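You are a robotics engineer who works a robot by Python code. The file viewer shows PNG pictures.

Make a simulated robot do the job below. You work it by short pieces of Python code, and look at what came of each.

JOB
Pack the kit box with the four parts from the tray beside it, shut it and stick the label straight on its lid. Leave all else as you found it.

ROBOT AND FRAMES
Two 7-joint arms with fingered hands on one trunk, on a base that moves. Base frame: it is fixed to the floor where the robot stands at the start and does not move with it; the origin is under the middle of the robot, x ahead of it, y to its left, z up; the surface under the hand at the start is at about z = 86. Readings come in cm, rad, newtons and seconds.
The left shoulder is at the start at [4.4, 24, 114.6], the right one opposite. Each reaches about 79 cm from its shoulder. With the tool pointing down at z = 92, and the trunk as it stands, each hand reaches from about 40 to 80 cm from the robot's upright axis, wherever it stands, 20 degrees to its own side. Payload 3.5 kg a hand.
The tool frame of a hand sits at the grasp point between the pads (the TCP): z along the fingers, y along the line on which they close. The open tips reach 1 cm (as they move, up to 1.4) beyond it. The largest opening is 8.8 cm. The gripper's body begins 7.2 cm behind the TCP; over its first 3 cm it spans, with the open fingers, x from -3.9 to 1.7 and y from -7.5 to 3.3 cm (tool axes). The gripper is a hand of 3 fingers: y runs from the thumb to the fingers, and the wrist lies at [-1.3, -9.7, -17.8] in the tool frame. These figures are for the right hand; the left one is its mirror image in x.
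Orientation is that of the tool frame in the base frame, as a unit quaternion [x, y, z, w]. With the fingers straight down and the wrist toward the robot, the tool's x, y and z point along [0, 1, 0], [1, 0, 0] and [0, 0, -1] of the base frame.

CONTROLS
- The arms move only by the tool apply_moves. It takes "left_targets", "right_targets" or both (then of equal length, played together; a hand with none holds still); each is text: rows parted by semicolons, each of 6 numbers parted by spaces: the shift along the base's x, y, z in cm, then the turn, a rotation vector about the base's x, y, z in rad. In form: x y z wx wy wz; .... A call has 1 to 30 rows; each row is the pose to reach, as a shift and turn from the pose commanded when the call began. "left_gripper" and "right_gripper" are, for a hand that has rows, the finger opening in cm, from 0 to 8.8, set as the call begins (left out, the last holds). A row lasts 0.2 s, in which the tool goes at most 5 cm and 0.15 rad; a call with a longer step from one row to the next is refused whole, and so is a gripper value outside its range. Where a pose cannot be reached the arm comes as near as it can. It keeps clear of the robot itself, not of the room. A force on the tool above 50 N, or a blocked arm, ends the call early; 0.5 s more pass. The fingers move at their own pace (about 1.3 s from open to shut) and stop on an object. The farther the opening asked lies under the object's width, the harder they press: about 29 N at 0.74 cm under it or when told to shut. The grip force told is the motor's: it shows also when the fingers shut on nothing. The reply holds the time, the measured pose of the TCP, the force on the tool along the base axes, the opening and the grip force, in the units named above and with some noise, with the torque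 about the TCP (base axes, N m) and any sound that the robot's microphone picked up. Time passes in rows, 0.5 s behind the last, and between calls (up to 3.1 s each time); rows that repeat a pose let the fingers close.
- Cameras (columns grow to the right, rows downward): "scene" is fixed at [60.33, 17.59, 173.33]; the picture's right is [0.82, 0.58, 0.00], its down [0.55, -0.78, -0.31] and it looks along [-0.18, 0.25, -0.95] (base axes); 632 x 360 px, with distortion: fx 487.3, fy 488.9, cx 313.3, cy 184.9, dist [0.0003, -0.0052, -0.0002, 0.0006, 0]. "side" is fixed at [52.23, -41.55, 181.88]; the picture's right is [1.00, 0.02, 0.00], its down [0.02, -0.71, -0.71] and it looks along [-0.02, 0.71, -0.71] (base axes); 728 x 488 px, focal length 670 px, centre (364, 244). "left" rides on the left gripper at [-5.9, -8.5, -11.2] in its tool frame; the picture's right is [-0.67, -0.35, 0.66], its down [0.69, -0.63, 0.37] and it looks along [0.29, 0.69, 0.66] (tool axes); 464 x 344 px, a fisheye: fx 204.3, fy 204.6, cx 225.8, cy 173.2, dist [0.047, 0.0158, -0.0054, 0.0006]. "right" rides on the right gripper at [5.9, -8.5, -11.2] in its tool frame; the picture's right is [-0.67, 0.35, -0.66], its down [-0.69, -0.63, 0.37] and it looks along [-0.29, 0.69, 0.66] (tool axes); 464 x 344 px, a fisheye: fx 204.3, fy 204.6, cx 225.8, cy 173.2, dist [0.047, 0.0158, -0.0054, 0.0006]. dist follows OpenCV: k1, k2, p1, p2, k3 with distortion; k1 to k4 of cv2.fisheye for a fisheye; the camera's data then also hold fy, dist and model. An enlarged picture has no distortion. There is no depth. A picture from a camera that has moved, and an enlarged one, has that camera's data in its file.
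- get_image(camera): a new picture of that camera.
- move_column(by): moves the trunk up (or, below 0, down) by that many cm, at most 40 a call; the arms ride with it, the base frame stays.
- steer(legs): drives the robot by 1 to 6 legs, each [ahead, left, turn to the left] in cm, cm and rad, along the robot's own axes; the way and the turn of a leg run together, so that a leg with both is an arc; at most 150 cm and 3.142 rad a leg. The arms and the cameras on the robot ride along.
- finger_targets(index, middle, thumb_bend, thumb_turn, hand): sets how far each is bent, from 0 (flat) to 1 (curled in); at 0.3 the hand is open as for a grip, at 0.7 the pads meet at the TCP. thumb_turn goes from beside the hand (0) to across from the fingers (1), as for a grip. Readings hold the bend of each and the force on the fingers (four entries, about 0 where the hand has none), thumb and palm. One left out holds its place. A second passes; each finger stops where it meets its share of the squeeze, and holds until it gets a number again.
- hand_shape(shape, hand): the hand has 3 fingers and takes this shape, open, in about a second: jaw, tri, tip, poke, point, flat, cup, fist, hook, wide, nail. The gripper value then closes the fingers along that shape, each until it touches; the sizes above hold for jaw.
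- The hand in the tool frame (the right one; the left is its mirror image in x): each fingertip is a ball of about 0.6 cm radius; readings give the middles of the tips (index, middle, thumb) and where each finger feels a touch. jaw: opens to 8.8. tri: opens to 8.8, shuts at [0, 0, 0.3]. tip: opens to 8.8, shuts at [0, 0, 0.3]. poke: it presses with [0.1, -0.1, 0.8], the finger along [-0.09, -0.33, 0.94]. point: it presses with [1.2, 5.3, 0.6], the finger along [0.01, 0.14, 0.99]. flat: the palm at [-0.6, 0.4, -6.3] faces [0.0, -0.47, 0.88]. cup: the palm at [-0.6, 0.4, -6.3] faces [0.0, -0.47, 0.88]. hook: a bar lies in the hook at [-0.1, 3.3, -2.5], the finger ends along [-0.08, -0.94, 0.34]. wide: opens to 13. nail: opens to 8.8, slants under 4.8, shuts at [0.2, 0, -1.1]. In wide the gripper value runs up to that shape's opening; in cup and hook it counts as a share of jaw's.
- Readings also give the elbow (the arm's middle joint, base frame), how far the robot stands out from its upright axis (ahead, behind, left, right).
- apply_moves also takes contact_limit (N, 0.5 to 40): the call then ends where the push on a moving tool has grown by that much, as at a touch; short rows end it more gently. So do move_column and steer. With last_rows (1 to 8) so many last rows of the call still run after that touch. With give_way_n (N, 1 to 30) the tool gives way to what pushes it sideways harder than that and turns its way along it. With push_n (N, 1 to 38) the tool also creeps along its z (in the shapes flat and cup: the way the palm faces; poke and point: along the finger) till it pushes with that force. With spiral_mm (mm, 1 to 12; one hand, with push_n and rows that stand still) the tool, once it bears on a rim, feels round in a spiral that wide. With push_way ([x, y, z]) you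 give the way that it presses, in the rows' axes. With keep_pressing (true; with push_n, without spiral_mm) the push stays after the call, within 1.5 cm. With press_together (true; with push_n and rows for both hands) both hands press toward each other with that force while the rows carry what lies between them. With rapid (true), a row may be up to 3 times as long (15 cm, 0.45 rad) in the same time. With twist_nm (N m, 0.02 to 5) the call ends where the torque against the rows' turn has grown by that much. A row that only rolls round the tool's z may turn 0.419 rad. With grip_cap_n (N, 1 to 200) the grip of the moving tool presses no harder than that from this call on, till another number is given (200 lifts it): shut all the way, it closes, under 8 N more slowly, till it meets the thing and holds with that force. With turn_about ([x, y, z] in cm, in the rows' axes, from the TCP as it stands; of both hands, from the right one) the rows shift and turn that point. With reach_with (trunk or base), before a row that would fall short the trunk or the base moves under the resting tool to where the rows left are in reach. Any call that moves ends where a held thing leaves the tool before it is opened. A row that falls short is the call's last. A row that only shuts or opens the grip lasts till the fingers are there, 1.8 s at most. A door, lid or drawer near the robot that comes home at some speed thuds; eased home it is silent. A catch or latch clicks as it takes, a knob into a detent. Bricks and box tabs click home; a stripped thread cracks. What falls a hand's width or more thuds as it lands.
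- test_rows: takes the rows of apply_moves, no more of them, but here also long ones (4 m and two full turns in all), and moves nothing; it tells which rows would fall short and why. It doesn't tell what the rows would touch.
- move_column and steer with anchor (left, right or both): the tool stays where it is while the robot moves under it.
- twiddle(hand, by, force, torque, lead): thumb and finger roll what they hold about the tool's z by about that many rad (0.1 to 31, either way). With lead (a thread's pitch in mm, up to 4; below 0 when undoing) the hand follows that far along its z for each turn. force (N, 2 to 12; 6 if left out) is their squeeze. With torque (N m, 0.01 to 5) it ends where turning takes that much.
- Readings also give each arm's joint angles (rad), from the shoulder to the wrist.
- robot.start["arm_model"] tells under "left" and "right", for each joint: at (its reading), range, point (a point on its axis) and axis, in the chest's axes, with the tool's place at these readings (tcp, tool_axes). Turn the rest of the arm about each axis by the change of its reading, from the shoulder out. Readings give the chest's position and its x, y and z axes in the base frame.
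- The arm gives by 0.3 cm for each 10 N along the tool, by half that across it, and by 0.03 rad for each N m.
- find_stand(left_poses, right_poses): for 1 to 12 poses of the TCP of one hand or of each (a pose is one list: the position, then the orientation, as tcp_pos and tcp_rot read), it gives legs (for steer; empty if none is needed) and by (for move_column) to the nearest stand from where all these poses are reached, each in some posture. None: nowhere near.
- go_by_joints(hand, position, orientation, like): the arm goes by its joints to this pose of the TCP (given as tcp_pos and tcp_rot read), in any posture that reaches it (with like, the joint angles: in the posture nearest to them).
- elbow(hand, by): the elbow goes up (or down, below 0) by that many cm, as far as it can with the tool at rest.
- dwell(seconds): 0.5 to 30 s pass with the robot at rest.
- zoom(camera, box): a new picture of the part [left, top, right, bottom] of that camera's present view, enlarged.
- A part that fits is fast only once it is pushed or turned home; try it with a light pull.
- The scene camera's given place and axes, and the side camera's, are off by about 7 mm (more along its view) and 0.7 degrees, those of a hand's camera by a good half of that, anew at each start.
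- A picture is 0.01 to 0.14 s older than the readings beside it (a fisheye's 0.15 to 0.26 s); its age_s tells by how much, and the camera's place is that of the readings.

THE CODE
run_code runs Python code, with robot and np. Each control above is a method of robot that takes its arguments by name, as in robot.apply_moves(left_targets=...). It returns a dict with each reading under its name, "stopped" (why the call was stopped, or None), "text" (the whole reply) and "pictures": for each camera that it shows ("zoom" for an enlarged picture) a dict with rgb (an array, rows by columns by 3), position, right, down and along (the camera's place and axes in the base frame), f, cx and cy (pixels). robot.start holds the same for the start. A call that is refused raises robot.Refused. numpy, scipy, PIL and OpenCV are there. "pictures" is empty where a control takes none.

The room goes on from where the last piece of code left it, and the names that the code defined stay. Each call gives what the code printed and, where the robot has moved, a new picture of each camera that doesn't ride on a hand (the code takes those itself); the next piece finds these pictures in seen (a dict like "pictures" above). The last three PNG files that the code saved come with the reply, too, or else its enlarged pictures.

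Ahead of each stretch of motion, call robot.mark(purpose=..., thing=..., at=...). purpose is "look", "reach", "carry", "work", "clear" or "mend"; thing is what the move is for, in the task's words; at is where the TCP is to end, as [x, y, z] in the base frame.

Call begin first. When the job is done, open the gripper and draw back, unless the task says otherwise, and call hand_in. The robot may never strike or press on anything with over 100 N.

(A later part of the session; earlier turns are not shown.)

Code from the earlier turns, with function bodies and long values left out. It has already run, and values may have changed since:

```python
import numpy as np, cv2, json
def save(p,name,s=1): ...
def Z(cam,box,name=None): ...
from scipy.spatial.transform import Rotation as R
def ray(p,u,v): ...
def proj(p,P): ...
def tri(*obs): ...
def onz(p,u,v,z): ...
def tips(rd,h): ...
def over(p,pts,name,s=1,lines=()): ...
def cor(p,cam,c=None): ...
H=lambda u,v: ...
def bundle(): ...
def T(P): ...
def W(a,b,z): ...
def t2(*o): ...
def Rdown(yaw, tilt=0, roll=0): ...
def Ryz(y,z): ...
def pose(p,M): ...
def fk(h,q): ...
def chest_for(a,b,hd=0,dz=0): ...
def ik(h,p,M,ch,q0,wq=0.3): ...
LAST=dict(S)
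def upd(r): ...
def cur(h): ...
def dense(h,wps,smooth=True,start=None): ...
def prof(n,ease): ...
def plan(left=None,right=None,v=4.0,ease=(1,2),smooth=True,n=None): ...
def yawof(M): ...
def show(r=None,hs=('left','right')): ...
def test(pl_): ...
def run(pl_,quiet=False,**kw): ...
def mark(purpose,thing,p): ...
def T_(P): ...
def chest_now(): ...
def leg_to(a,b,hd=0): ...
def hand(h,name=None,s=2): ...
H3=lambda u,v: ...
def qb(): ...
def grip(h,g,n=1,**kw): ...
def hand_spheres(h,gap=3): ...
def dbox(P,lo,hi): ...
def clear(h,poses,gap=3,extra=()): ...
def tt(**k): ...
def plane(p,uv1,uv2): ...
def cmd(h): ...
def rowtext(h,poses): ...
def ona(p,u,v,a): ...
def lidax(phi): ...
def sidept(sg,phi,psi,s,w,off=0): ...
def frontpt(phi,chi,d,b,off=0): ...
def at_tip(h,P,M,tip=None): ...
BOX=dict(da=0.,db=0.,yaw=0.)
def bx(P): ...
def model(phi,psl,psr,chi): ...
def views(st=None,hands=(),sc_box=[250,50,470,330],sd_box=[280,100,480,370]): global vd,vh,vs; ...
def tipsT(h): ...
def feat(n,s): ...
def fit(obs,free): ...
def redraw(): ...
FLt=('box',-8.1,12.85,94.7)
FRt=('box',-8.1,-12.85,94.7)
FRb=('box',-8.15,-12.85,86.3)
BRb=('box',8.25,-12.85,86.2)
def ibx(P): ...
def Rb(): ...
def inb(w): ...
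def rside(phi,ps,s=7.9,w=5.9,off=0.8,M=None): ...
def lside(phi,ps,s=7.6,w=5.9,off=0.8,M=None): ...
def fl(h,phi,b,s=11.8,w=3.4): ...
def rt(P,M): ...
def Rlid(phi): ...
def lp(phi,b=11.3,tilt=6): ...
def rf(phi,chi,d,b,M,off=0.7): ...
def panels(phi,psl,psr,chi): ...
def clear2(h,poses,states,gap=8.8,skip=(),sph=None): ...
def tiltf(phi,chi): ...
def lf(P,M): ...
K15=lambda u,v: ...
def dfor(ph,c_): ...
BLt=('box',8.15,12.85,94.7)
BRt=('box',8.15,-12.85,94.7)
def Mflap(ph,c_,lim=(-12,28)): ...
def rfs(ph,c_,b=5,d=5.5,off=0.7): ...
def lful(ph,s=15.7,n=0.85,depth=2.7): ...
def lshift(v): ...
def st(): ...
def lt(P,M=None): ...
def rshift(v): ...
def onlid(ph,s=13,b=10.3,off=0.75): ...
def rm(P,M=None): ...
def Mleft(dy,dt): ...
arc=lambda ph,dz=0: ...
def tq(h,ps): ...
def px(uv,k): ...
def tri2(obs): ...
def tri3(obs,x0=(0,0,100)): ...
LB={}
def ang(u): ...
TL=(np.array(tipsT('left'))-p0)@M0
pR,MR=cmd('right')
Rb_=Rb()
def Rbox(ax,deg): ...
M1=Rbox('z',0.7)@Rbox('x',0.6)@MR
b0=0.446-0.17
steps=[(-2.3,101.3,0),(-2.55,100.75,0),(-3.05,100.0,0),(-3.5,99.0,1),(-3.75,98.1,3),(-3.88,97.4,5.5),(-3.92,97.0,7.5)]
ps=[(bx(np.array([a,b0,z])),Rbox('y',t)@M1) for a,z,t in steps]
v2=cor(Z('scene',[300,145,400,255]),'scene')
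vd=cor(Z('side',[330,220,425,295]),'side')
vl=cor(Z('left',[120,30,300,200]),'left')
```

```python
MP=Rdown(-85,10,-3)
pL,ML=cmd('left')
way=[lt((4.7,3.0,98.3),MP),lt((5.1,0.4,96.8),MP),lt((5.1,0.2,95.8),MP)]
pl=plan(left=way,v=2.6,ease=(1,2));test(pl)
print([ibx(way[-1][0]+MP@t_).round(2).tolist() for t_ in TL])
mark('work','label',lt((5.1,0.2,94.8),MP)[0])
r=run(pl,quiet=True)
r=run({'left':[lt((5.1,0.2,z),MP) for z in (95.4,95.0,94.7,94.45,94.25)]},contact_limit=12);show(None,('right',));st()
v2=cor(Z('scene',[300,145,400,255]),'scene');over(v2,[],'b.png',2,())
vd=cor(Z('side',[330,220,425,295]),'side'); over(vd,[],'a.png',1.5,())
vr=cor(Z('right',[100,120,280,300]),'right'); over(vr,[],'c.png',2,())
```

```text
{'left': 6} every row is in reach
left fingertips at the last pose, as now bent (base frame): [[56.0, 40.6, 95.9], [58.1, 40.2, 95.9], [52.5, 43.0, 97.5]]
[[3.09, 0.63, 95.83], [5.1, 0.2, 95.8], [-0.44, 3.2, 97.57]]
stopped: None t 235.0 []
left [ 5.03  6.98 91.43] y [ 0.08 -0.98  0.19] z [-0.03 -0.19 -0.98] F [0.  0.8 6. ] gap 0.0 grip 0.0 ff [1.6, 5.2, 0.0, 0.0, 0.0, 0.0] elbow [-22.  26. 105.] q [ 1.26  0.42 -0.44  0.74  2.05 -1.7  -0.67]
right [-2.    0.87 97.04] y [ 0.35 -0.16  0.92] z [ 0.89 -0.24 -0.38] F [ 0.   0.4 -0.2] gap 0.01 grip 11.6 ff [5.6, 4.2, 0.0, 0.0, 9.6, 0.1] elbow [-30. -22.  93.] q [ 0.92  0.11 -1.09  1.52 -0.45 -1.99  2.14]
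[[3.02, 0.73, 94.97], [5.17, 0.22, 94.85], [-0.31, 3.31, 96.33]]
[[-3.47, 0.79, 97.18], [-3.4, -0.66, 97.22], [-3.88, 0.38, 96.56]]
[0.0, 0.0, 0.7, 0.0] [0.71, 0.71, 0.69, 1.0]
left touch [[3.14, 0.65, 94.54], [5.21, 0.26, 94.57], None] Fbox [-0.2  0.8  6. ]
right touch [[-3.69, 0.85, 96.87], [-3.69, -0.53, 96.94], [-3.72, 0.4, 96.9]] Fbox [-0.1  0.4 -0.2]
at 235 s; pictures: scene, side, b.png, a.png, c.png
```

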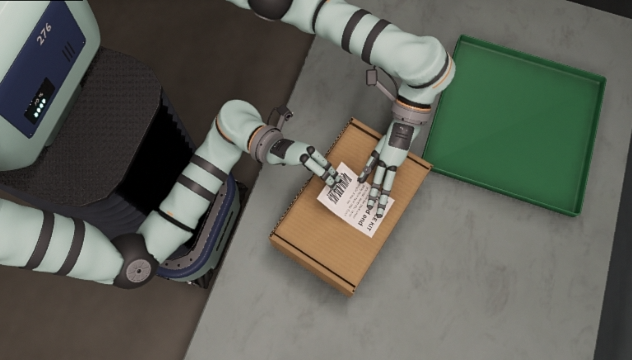

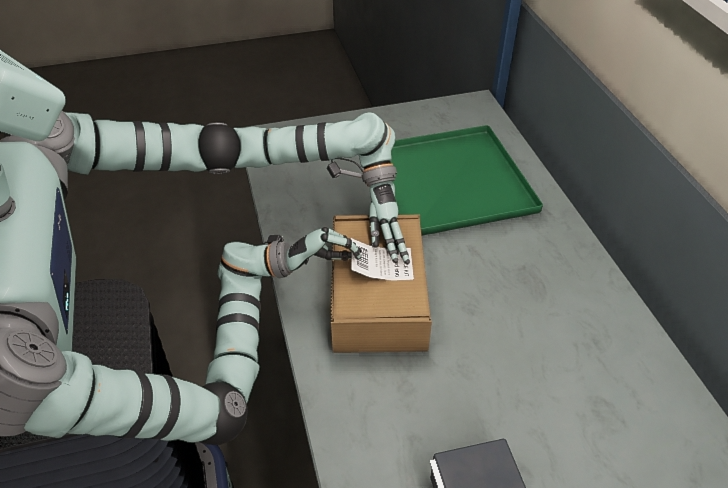

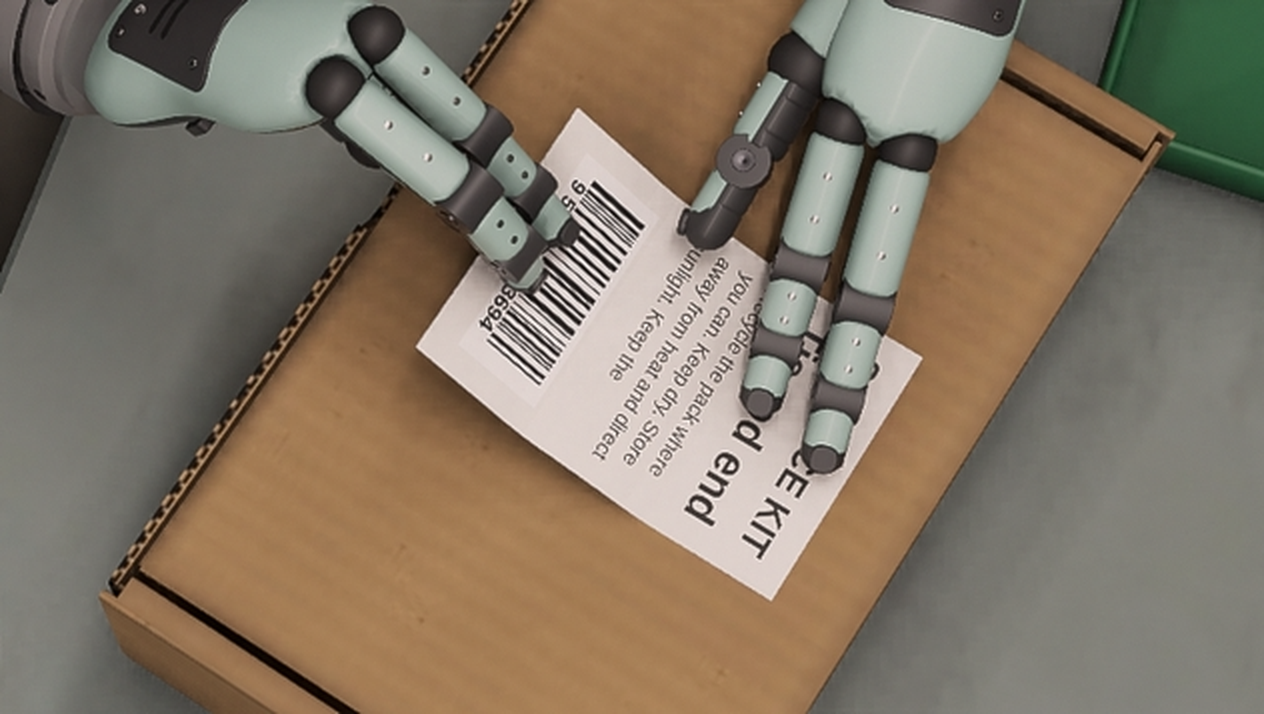

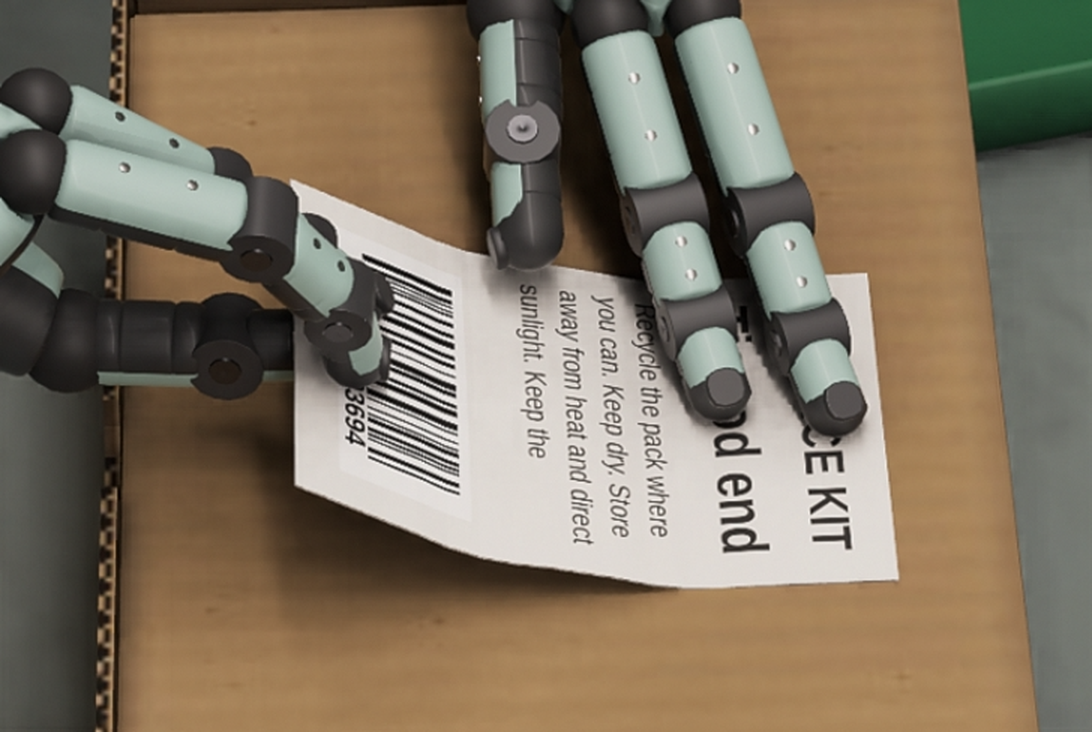

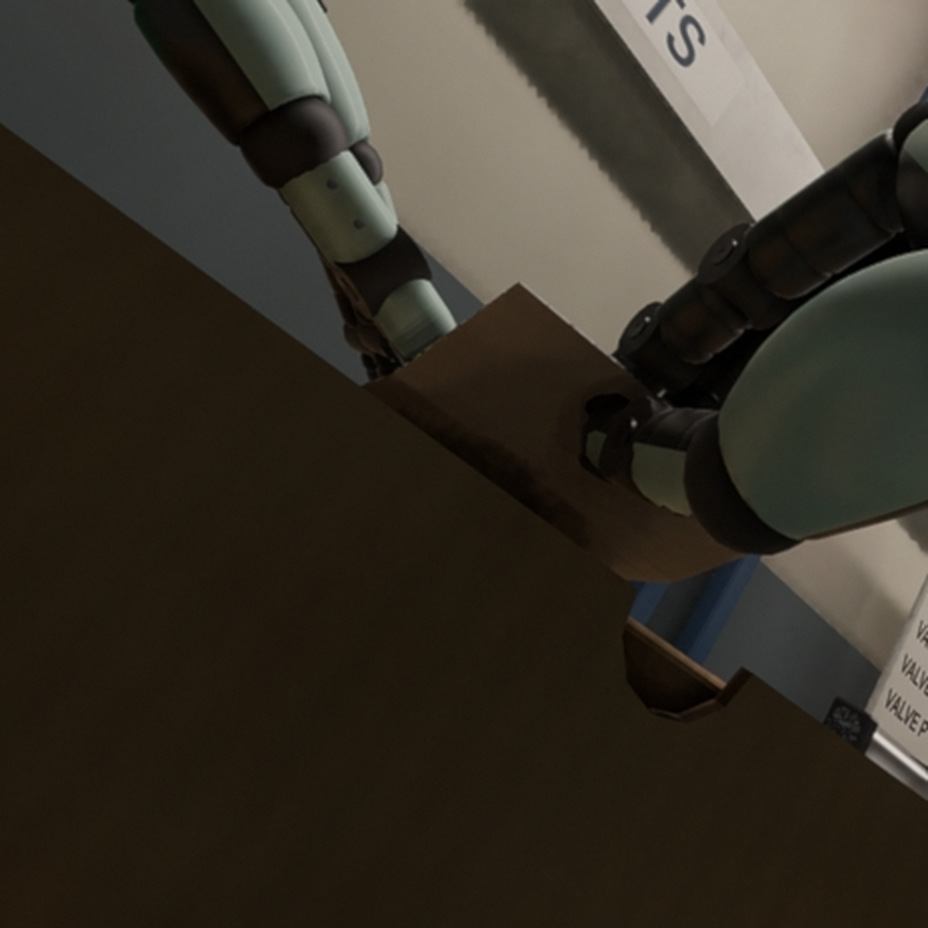

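```python
pL,ML=cmd('left');pR,MR=cmd('right')
Lw=[lshift((0,0,-z)) for z in (0.25,0.45,0.5,0.5,0.5,0.5,0.5)]
Rw=[rshift(v) for v in ((0,0,0),(0,0,0.1),(-0.3,0,0.2),(-1.2,0,0.2),(-2.4,0,0.4),(-3.6,-0.3,1.0),(-4.4,-0.8,1.8))]
pl={'left':Lw,'right':Rw};test(pl)
mark('clear','label',Rw[-1][0])
r=run(pl,right_gripper=1.8);st()
v2=cor(Z('scene',[300,145,400,255]),'scene');over(v2,[],'b.png',2,())
vd=cor(Z('side',[330,220,425,295]),'side'); over(vd,[],'a.png',1.5,())
vl=cor(Z('left',[150,60,330,240]),'left'); over(vl,[],'c.png',2,())
```

```text
{'left': 7, 'right': 7} every row is in reach
left fingertips at the last pose, as now bent (base frame): [[56.0, 40.5, 94.0], [58.2, 40.2, 93.9], [52.5, 43.1, 95.4]]
right fingertips at the last pose, as now bent (base frame): [[45.0, 39.6, 98.9], [45.1, 38.2, 99.0], [44.6, 39.1, 98.3]]
stopped: None t 237.7 []
left [ 4.86  6.82 91.13] y [ 0.07 -0.98  0.2 ] z [-0.02 -0.21 -0.98] F [-4.3  0.1 11.7] gap 8.06 grip 0.2 ff [1.6, 10.6, 0.0, 0.0, 0.0, 0.0] elbow [-22.  26. 105.] q [ 1.26  0.41 -0.43  0.72  2.06 -1.7  -0.7 ]
right [-6.45  0.98 99.04] y [ 0.35 -0.17  0.92] z [ 0.89 -0.24 -0.38] F [-0.4  0.8  0.1] gap 1.79 grip 0.1 ff [0.1, 0.1, 0.0, 0.1, 0.7, 0.1] elbow [-31. -22.  92.] q [ 0.87  0.1  -1.11  1.68 -0.45 -2.09  2.07]
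[[2.93, 0.51, 94.8], [4.88, 0.03, 94.7], [-0.58, 3.16, 96.1]]
[[-7.41, -0.36, 100.19], [-7.3, -1.72, 100.23], [-8.56, -0.65, 97.33]]
[0.01, 0.0, 0.7, 0.0] [0.63, 0.62, 0.62, 1.0]
left touch [[2.91, 0.43, 94.48], [4.87, 0.08, 94.5], None] Fbox [-4.2 -1.  11.7]
right touch [None, None, [-8.42, -0.72, 97.94]] Fbox [-0.6  0.7  0.1]
at 238 s; pictures: scene, side, b.png, a.png, c.png
```

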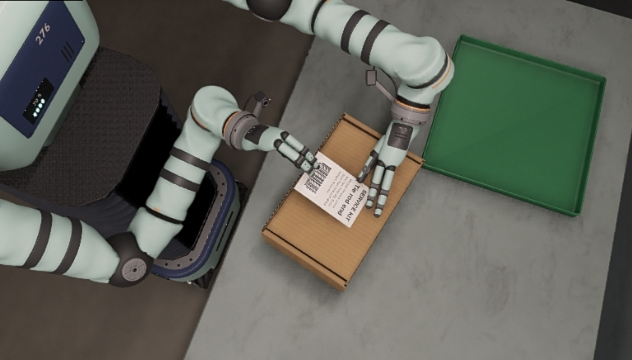

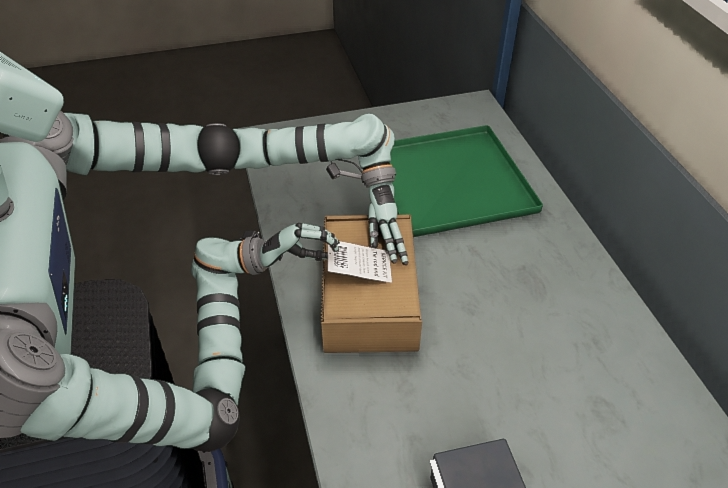

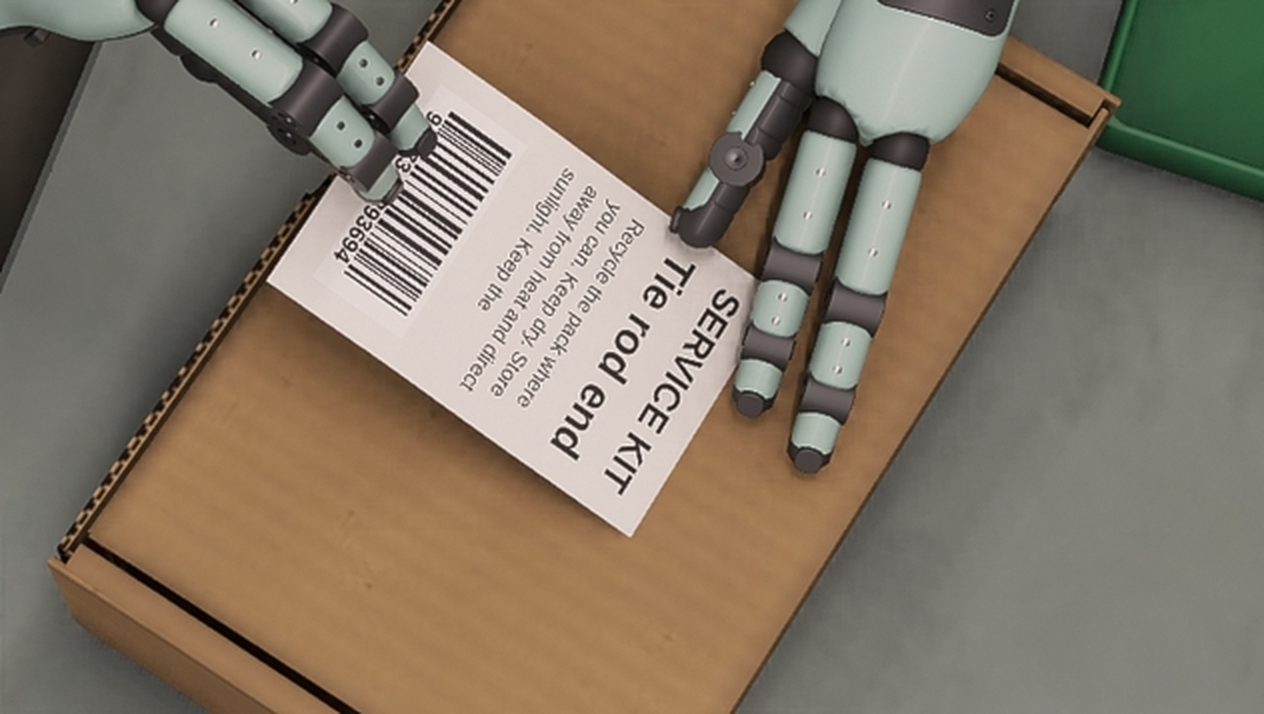

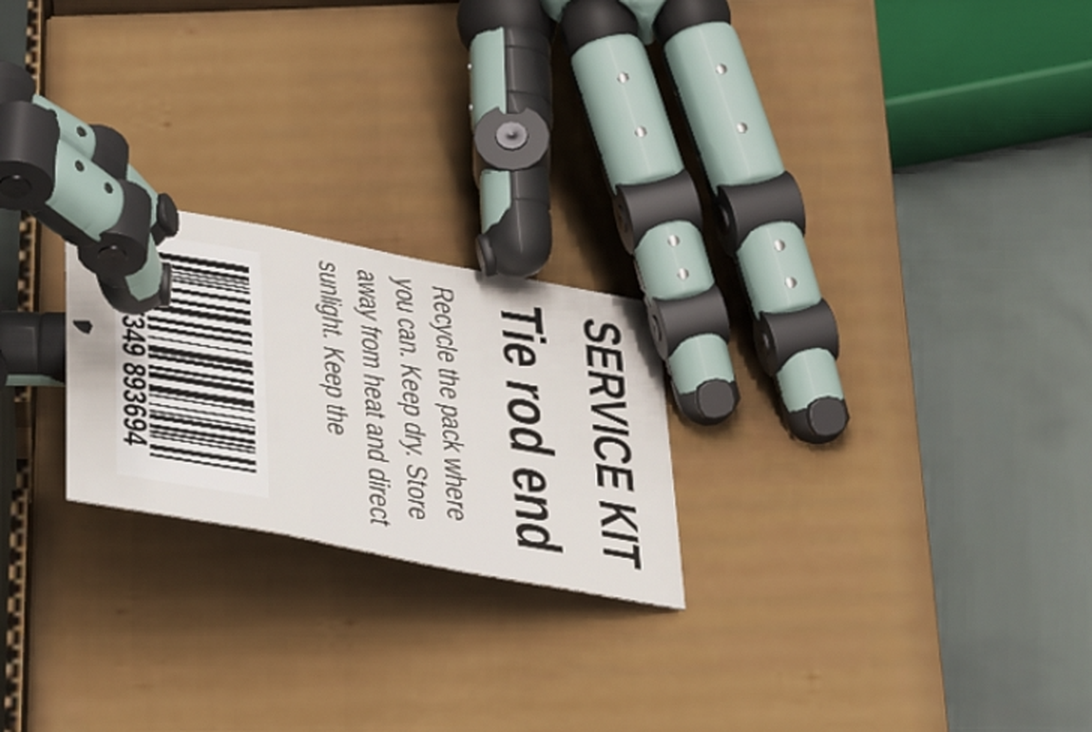

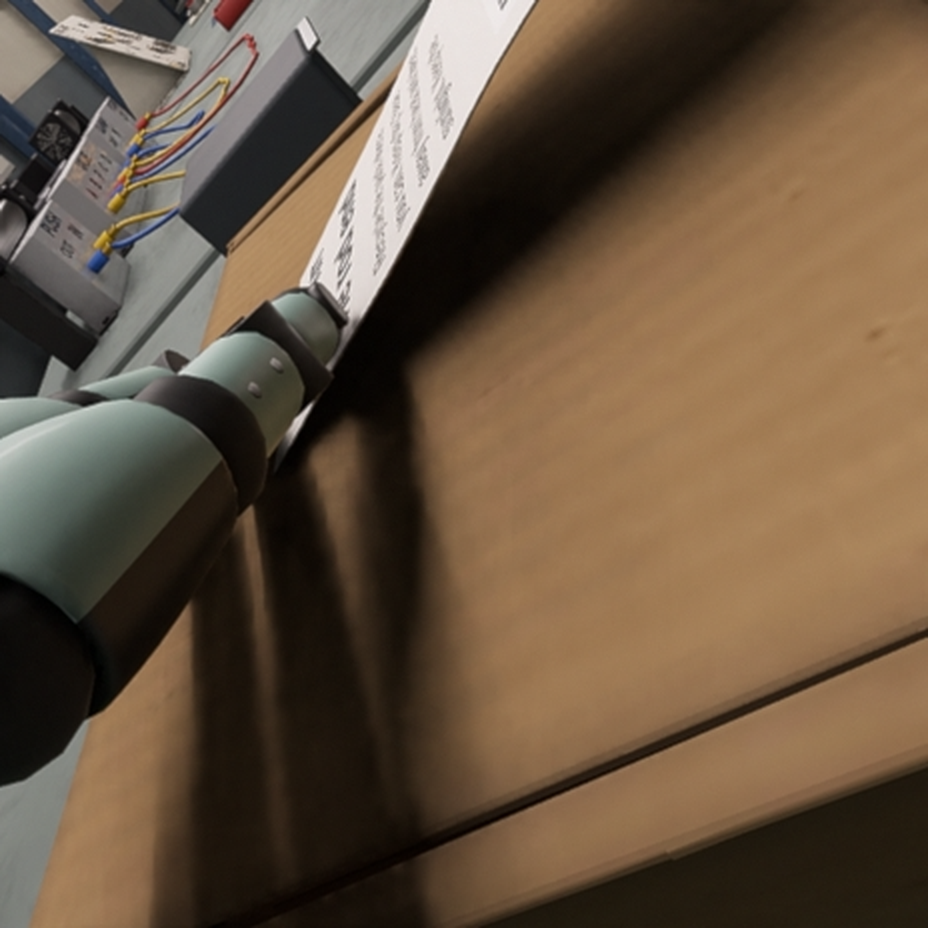

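```python
print(r['text'])
vs=cor(Z('scene',[240,90,440,310]),'scene');vdd=cor(Z('side',[300,190,460,360]),'side')
for n,s,d in (('NL',(429,42),None),('NR',(266,281),(66,498)),('FR',(631,537),(685,609))):
    if d: X,res=tri3([(v2,2,s),(vd,1.5,d)]);LB[n]=X;print(n,ibx(X).round(2),res)
over(vs,[],'a.png',2,());over(vdd,[],'b.png',1.5,())
vr=cor(Z('right',[130,130,300,300]),'right'); over(vr,[W(*t) for t in tipsT('right')],'c.png',2,())
```

```text
time_s: 237.7
left_tcp_pos: [54.03, 47.71, 91.13]
left_tcp_rot: [0.979, 0.176, 0.002, 0.104]
left_force: [-4.2, -1.1, 11.7]
left_wrist_torque: [-0.9, -0.56, -0.4]
left_finger_gap: 8.06
left_grasp_force: 0.2
left_shape: flat
left_bend: [0.01, 0.0, 0.7, 0.0]
left_finger forces: [1.6, 10.6, 0.0, 0.0, 0.0, 0.0]
left_fingertips: [[-0.88, 8.03, -2.04], [0.81, 9.08, -1.78], [-3.41, 4.73, -3.98]]
left_touch: [[-0.92, 8.04, -1.71], [0.83, 8.99, -1.6], -]
left_joint angles: [1.258, 0.41, -0.429, 0.716, 2.056, -1.698, -0.7]
left_elbow: [22.64, 58.65, 105.01]
right_tcp_pos: [44.82, 38.93, 99.04]
right_tcp_rot: [0.601, 0.573, 0.412, 0.375]
right_force: [-0.6, 0.7, 0.1]
right_wrist_torque: [0.03, -0.02, 0.01]
right_finger_gap: 1.79
right_grasp_force: 0.1
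right_shape: jaw
right_bend: [0.63, 0.62, 0.62, 1.0]
right_finger forces: [0.1, 0.1, 0.0, 0.1, 0.7, 0.1]
right_fingertips: [[0.44, 1.33, 0.27], [-0.91, 1.5, 0.36], [-0.07, -1.73, 0.29]]
right_touch: [-, -, [-0.1, -1.11, 0.19]]
right_joint angles: [0.871, 0.099, -1.107, 1.681, -0.452, -2.091, 2.068]
right_elbow: [27.96, 9.73, 92.04]
left joints allow a turn about the tool's z of: [0.175, -2.967]
right joints allow a turn about the tool's z of: [0.524, -4.014]
trunk travel left (down, up): [-22.4, 23.1]
robot x, y, heading: [-3.71, 22.04, 0.282]
stands out: [69.5, 25.7, 35.0, 30.1]
chest position: [-2.6, 22.73, 114.68]
chest axes: [[0.9508, 0.2753, -0.1422], [-0.2783, 0.9605, -0.0006], [0.1364, 0.0401, 0.9898]]
NR [-8.57 -4.65 98.13] [-0.2 -0.2  0.1  0. ]
FR [ 2.25 -4.25 94.61] [-0.1 -0.1  0.1  0. ]
at 238 s; pictures: a.png, b.png, c.png
```

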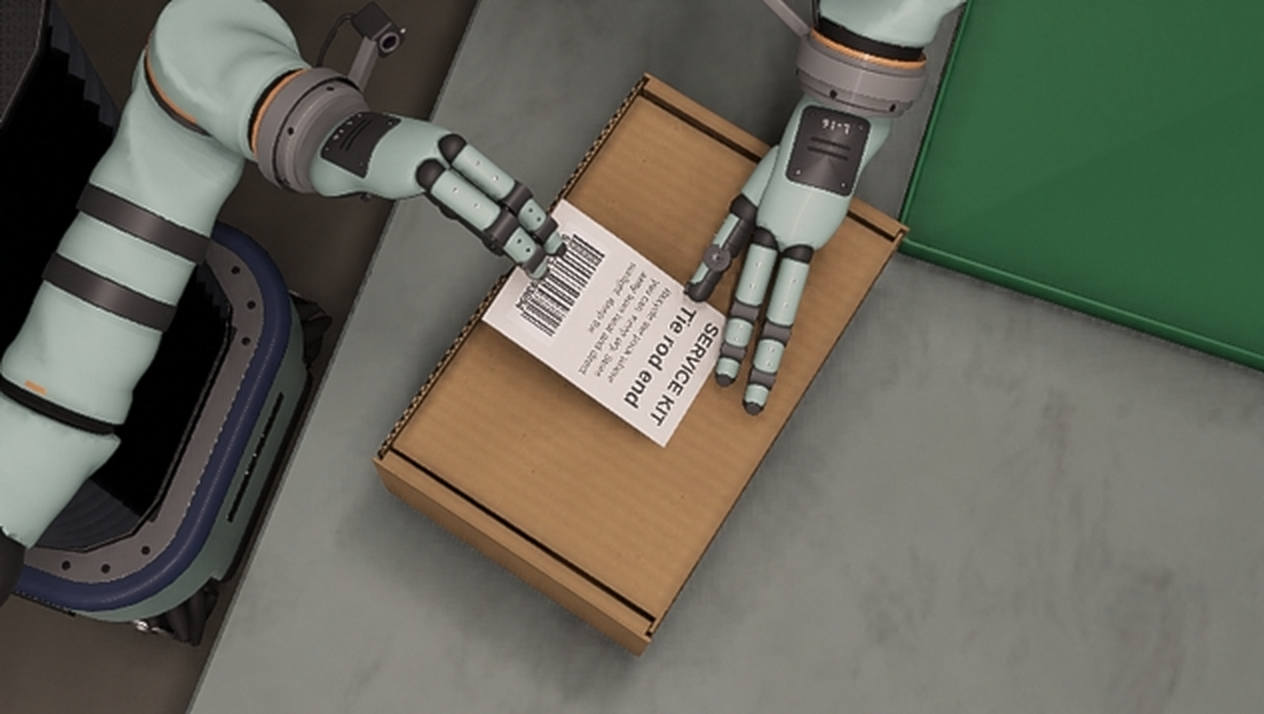

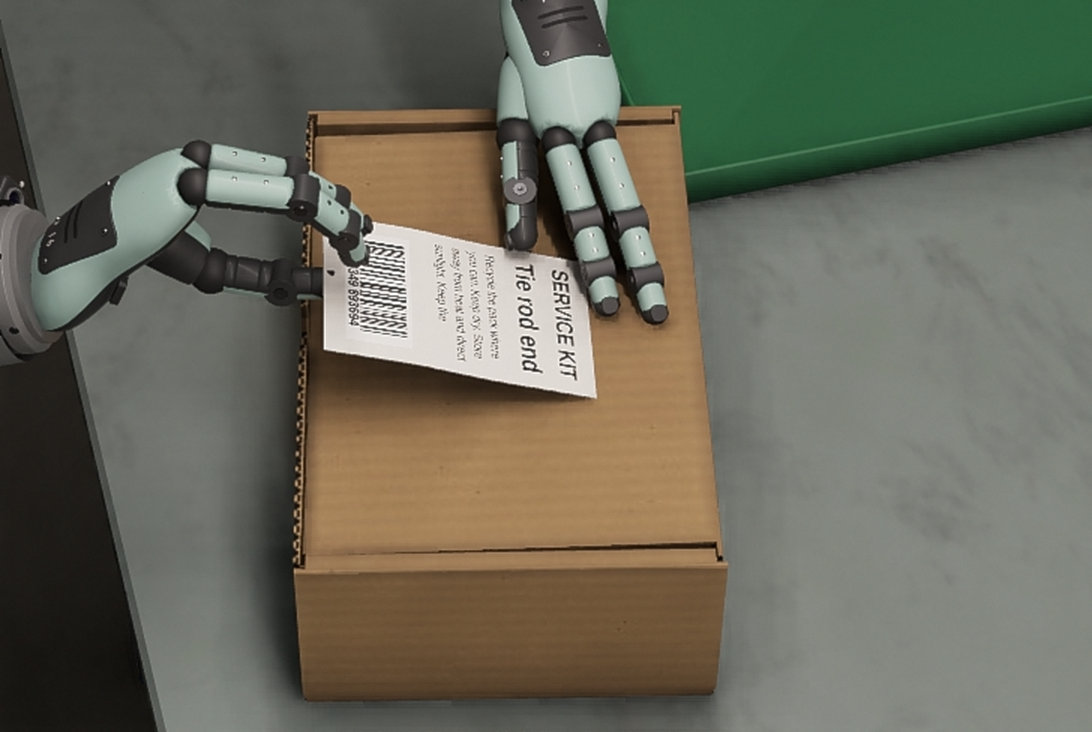

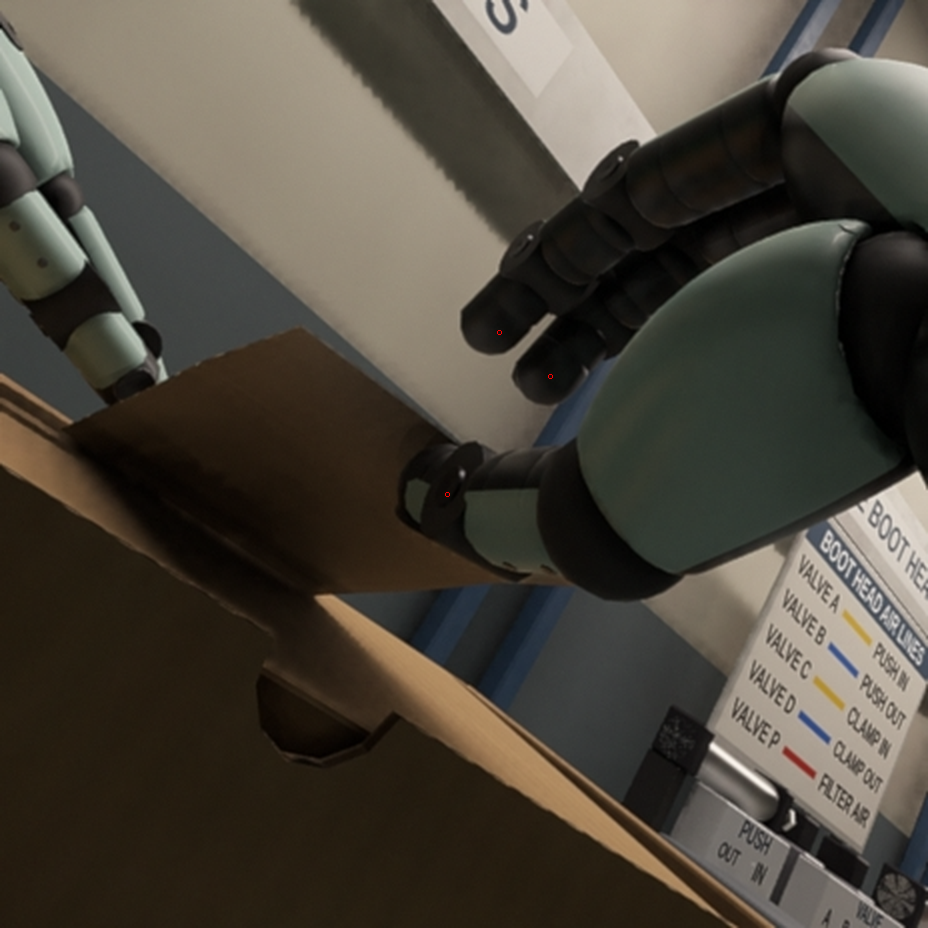

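```python
for i in range(2):
    r=upd(robot.dwell(seconds=0.5));print(LAST['right_finger forces'],LAST['right_touch'],LAST.get('right_mean force'),LAST['right_force'],LAST['left_finger forces'],LAST.get('left_mean force'))
old=dict(BOX)
fit([(vs,2,(908,229),BLt),(vs,2,(651,637),BRt),(vs,2,(373,460),FRt),(vs,2,(646,73),FLt),(vdd,1.5,(294,571),FRt),(vdd,1.5,(728,565),BRt),(vdd,1.5,(680,107),BLt),(vdd,1.5,(308,111),FLt),(vdd,1.5,(303,700),FRb),(vdd,1.5,(715,693),BRb)],['da','db','yaw'])
print(old);st()
for n in('NR','FR'): print(n,ibx(LB[n]).round(2))
vd=cor(Z('side',[315,225,405,290]),'side'); over(vd,[],'a.png',1.5,())
v2=cor(Z('scene',[285,140,385,235]),'scene');over(v2,[],'b.png',2,())
vl=cor(Z('left',[150,30,350,230]),'left'); over(vl,[],'c.png',2,())
```

```text
[0.0, 0.1, 0.1, 0.1, 0.7, 0.0] [None, None, [-0.02, -1.06, 0.21]] [-0.24, -0.03, -0.35] [-0.7, 0.1, 0.1] [1.1, 11.6, 0.0, 0.1, 0.0, 0.1] [-3.54, -1.54, 12.18]
[0.0, 0.0, 0.1, 0.0, 0.7, 0.0] [None, None, [-0.06, -1.19, 0.14]] [0.23, -0.3, -0.04] [0.0, 0.2, 0.3] [1.0, 12.2, 0.0, 0.0, 0.1, 0.0] [-3.8, -2.11, 13.01]
{'da': 0.15, 'db': -0.04, 'yaw': -14.18, 'phi': -1.3, 'psl': 88.0, 'psr': 88.0, 'chi': 90.0} res [-0.6, -0.7, -2.0, 1.1, 1.1, -0.5, 0.7, 0.2, 1.6, -0.1, -3.4, -1.1, -1.6, -0.8, 2.2, 0.4, 1.6, 0.6, -1.0, 1.4]
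{'da': np.float64(1.636437710308515), 'db': np.float64(-0.41096340247200347), 'yaw': np.float64(-14.664515023177087)}
[[4.42, 0.5, 94.98], [6.52, 0.02, 94.84], [1.05, 3.16, 96.3]]
[[-5.89, -0.31, 100.21], [-5.8, -1.67, 100.25], [-7.19, -0.5, 97.33]]
[0.02, 0.0, 0.7, 0.0] [0.63, 0.62, 0.59, 1.0]
left touch [[4.49, 0.46, 94.58], [6.52, 0.1, 94.64], None] Fbox [-3.9 -2.7 13.5]
right touch [None, None, [-6.98, -0.62, 97.9]] Fbox [0.  0.2 0.3]
NR [-7.07 -4.57 98.13]
FR [ 3.75 -4.26 94.61]
at 239 s; pictures: scene, side, a.png, b.png, c.png
```

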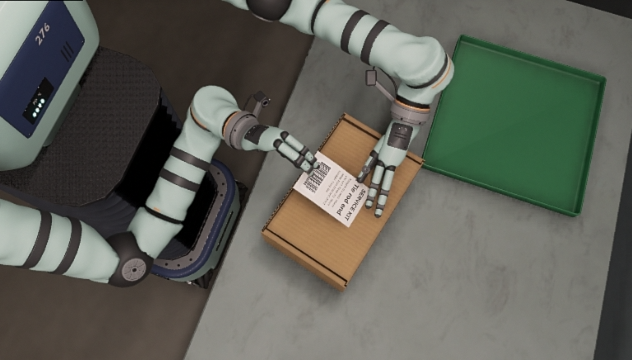

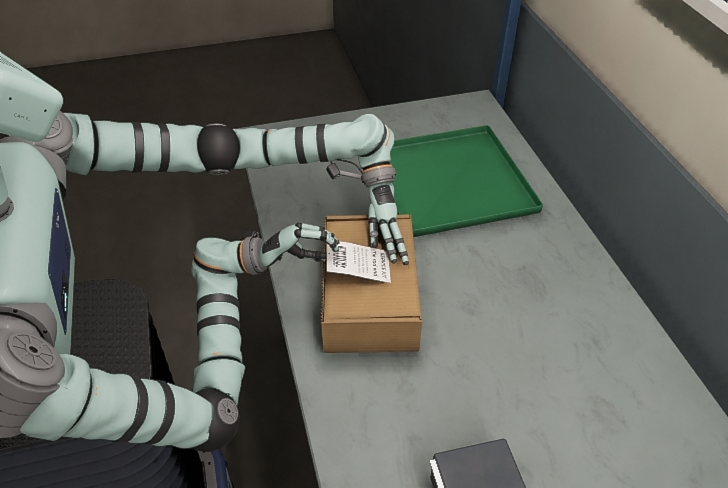

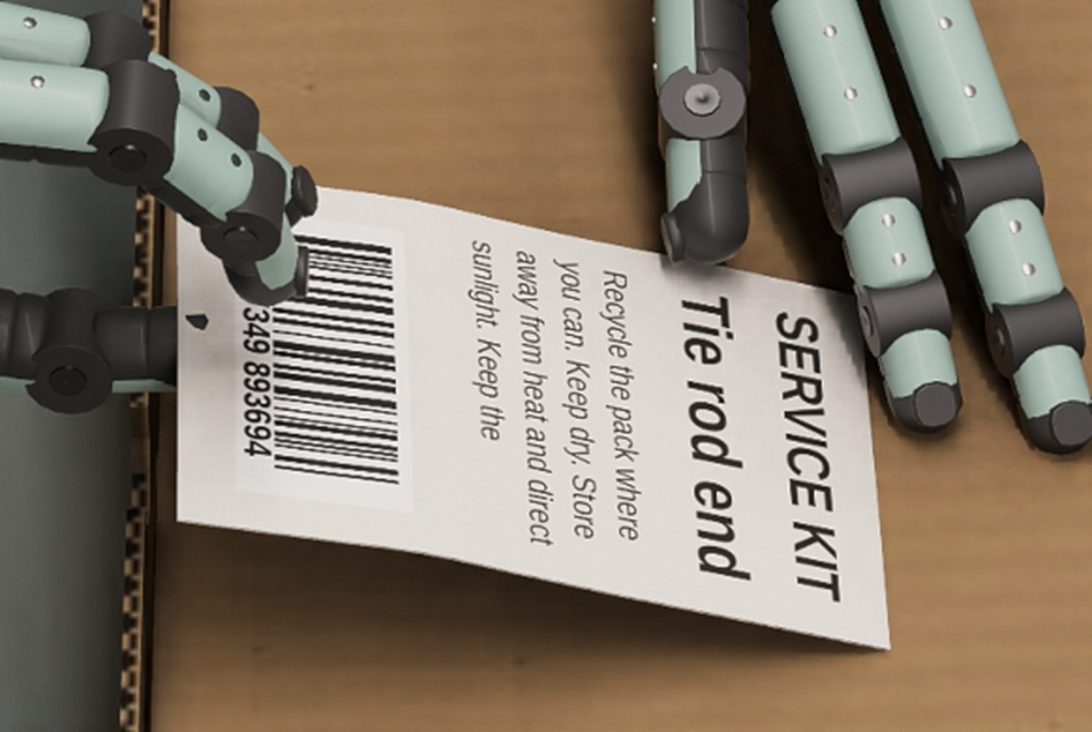

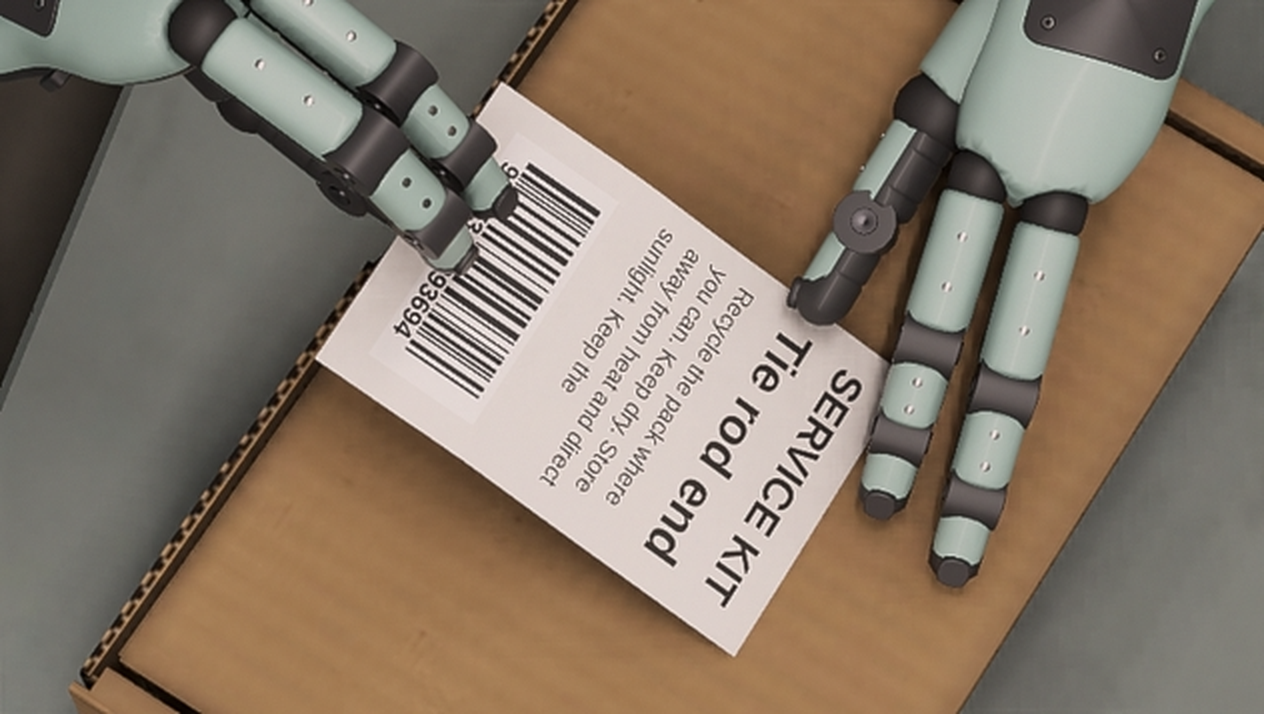

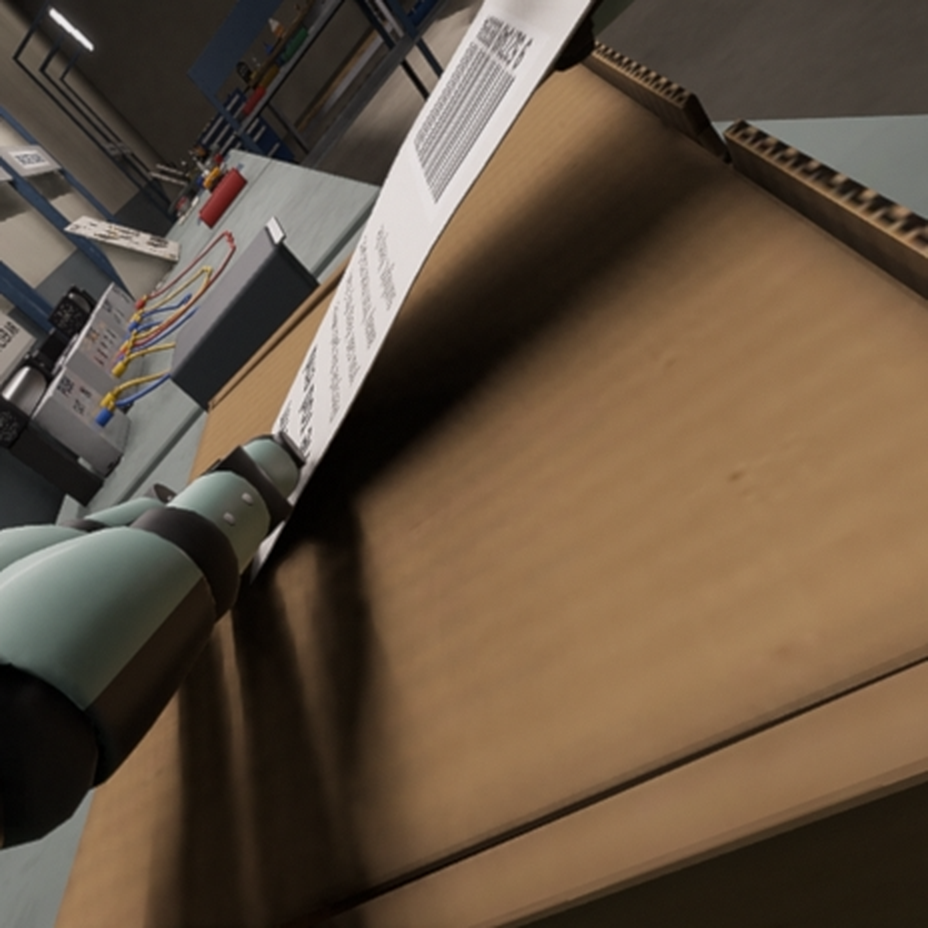

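```python
pL,ML=cmd('left');pR,MR=cmd('right')
Lw=[lshift(v) for v in ((-0.15,0,0.7),(-0.3,0.2,1.8),(-0.6,1.6,3.2),(-1.0,3.8,4.2),(-1.3,5.6,4.6),(-1.4,6.4,4.7))]
pl={'left':Lw};test(pl)
mark('mend','label',pR)
r=run(pl)
r=grip('right',0,2,grip_cap_n=8);st()
v2=cor(Z('scene',[285,135,385,240]),'scene');over(v2,[],'b.png',2,())
vd=cor(Z('side',[315,220,405,290]),'side'); over(vd,[],'a.png',1.5,())
vr=cor(Z('right',[130,130,300,300]),'right'); over(vr,[W(*t) for t in tipsT('right')],'c.png',2,())
```

```text
{'left': 6} every row is in reach
left fingertips at the last pose, as now bent (base frame): [[54.3, 46.9, 98.7], [56.5, 46.6, 98.5], [50.9, 49.4, 100.2]]
stopped: None t 240.4 []
left [ 5.33 13.43 95.24] y [ 0.09 -0.98  0.18] z [-0.03 -0.18 -0.98] F [ 0.9 -1.  -0.6] gap 0.0 grip 0.0 ff [0.1, 0.0, 0.0, 0.0, 0.0, 0.0] elbow [-22.  30. 107.] q [ 1.28  0.54 -0.4   0.75  2.16 -1.87 -0.6 ]
stopped: None t 243.2 []
right [-6.42  1.04 98.94] y [ 0.35 -0.16  0.92] z [ 0.89 -0.24 -0.38] F [-0.3 -0.   0.6] gap 0.01 grip 8.3 ff [4.5, 2.1, 0.0, 0.0, 5.9, 0.0] elbow [-31. -22.  92.] q [ 0.87  0.1  -1.11  1.69 -0.45 -2.1   2.06]
[[3.36, 6.64, 98.83], [5.46, 6.47, 98.29], [-0.04, 9.5, 100.12]]
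[[-6.45, -0.1, 98.83], [-6.41, -1.63, 98.76], [-6.81, -0.39, 97.99]]
[0.0, 0.0, 0.7, 0.0] [0.71, 0.72, 0.67, 1.0]
left touch [[3.39, 6.9, 98.24], [5.43, 6.57, 98.25], None] Fbox [ 0.9  0.2 -0.2]
right touch [[-6.61, -0.06, 98.56], [-6.64, -1.55, 98.45], [-6.64, -0.45, 98.34]] Fbox [-0.3 -0.1  0.6]
at 243 s; pictures: scene, side, b.png, a.png, c.png
```

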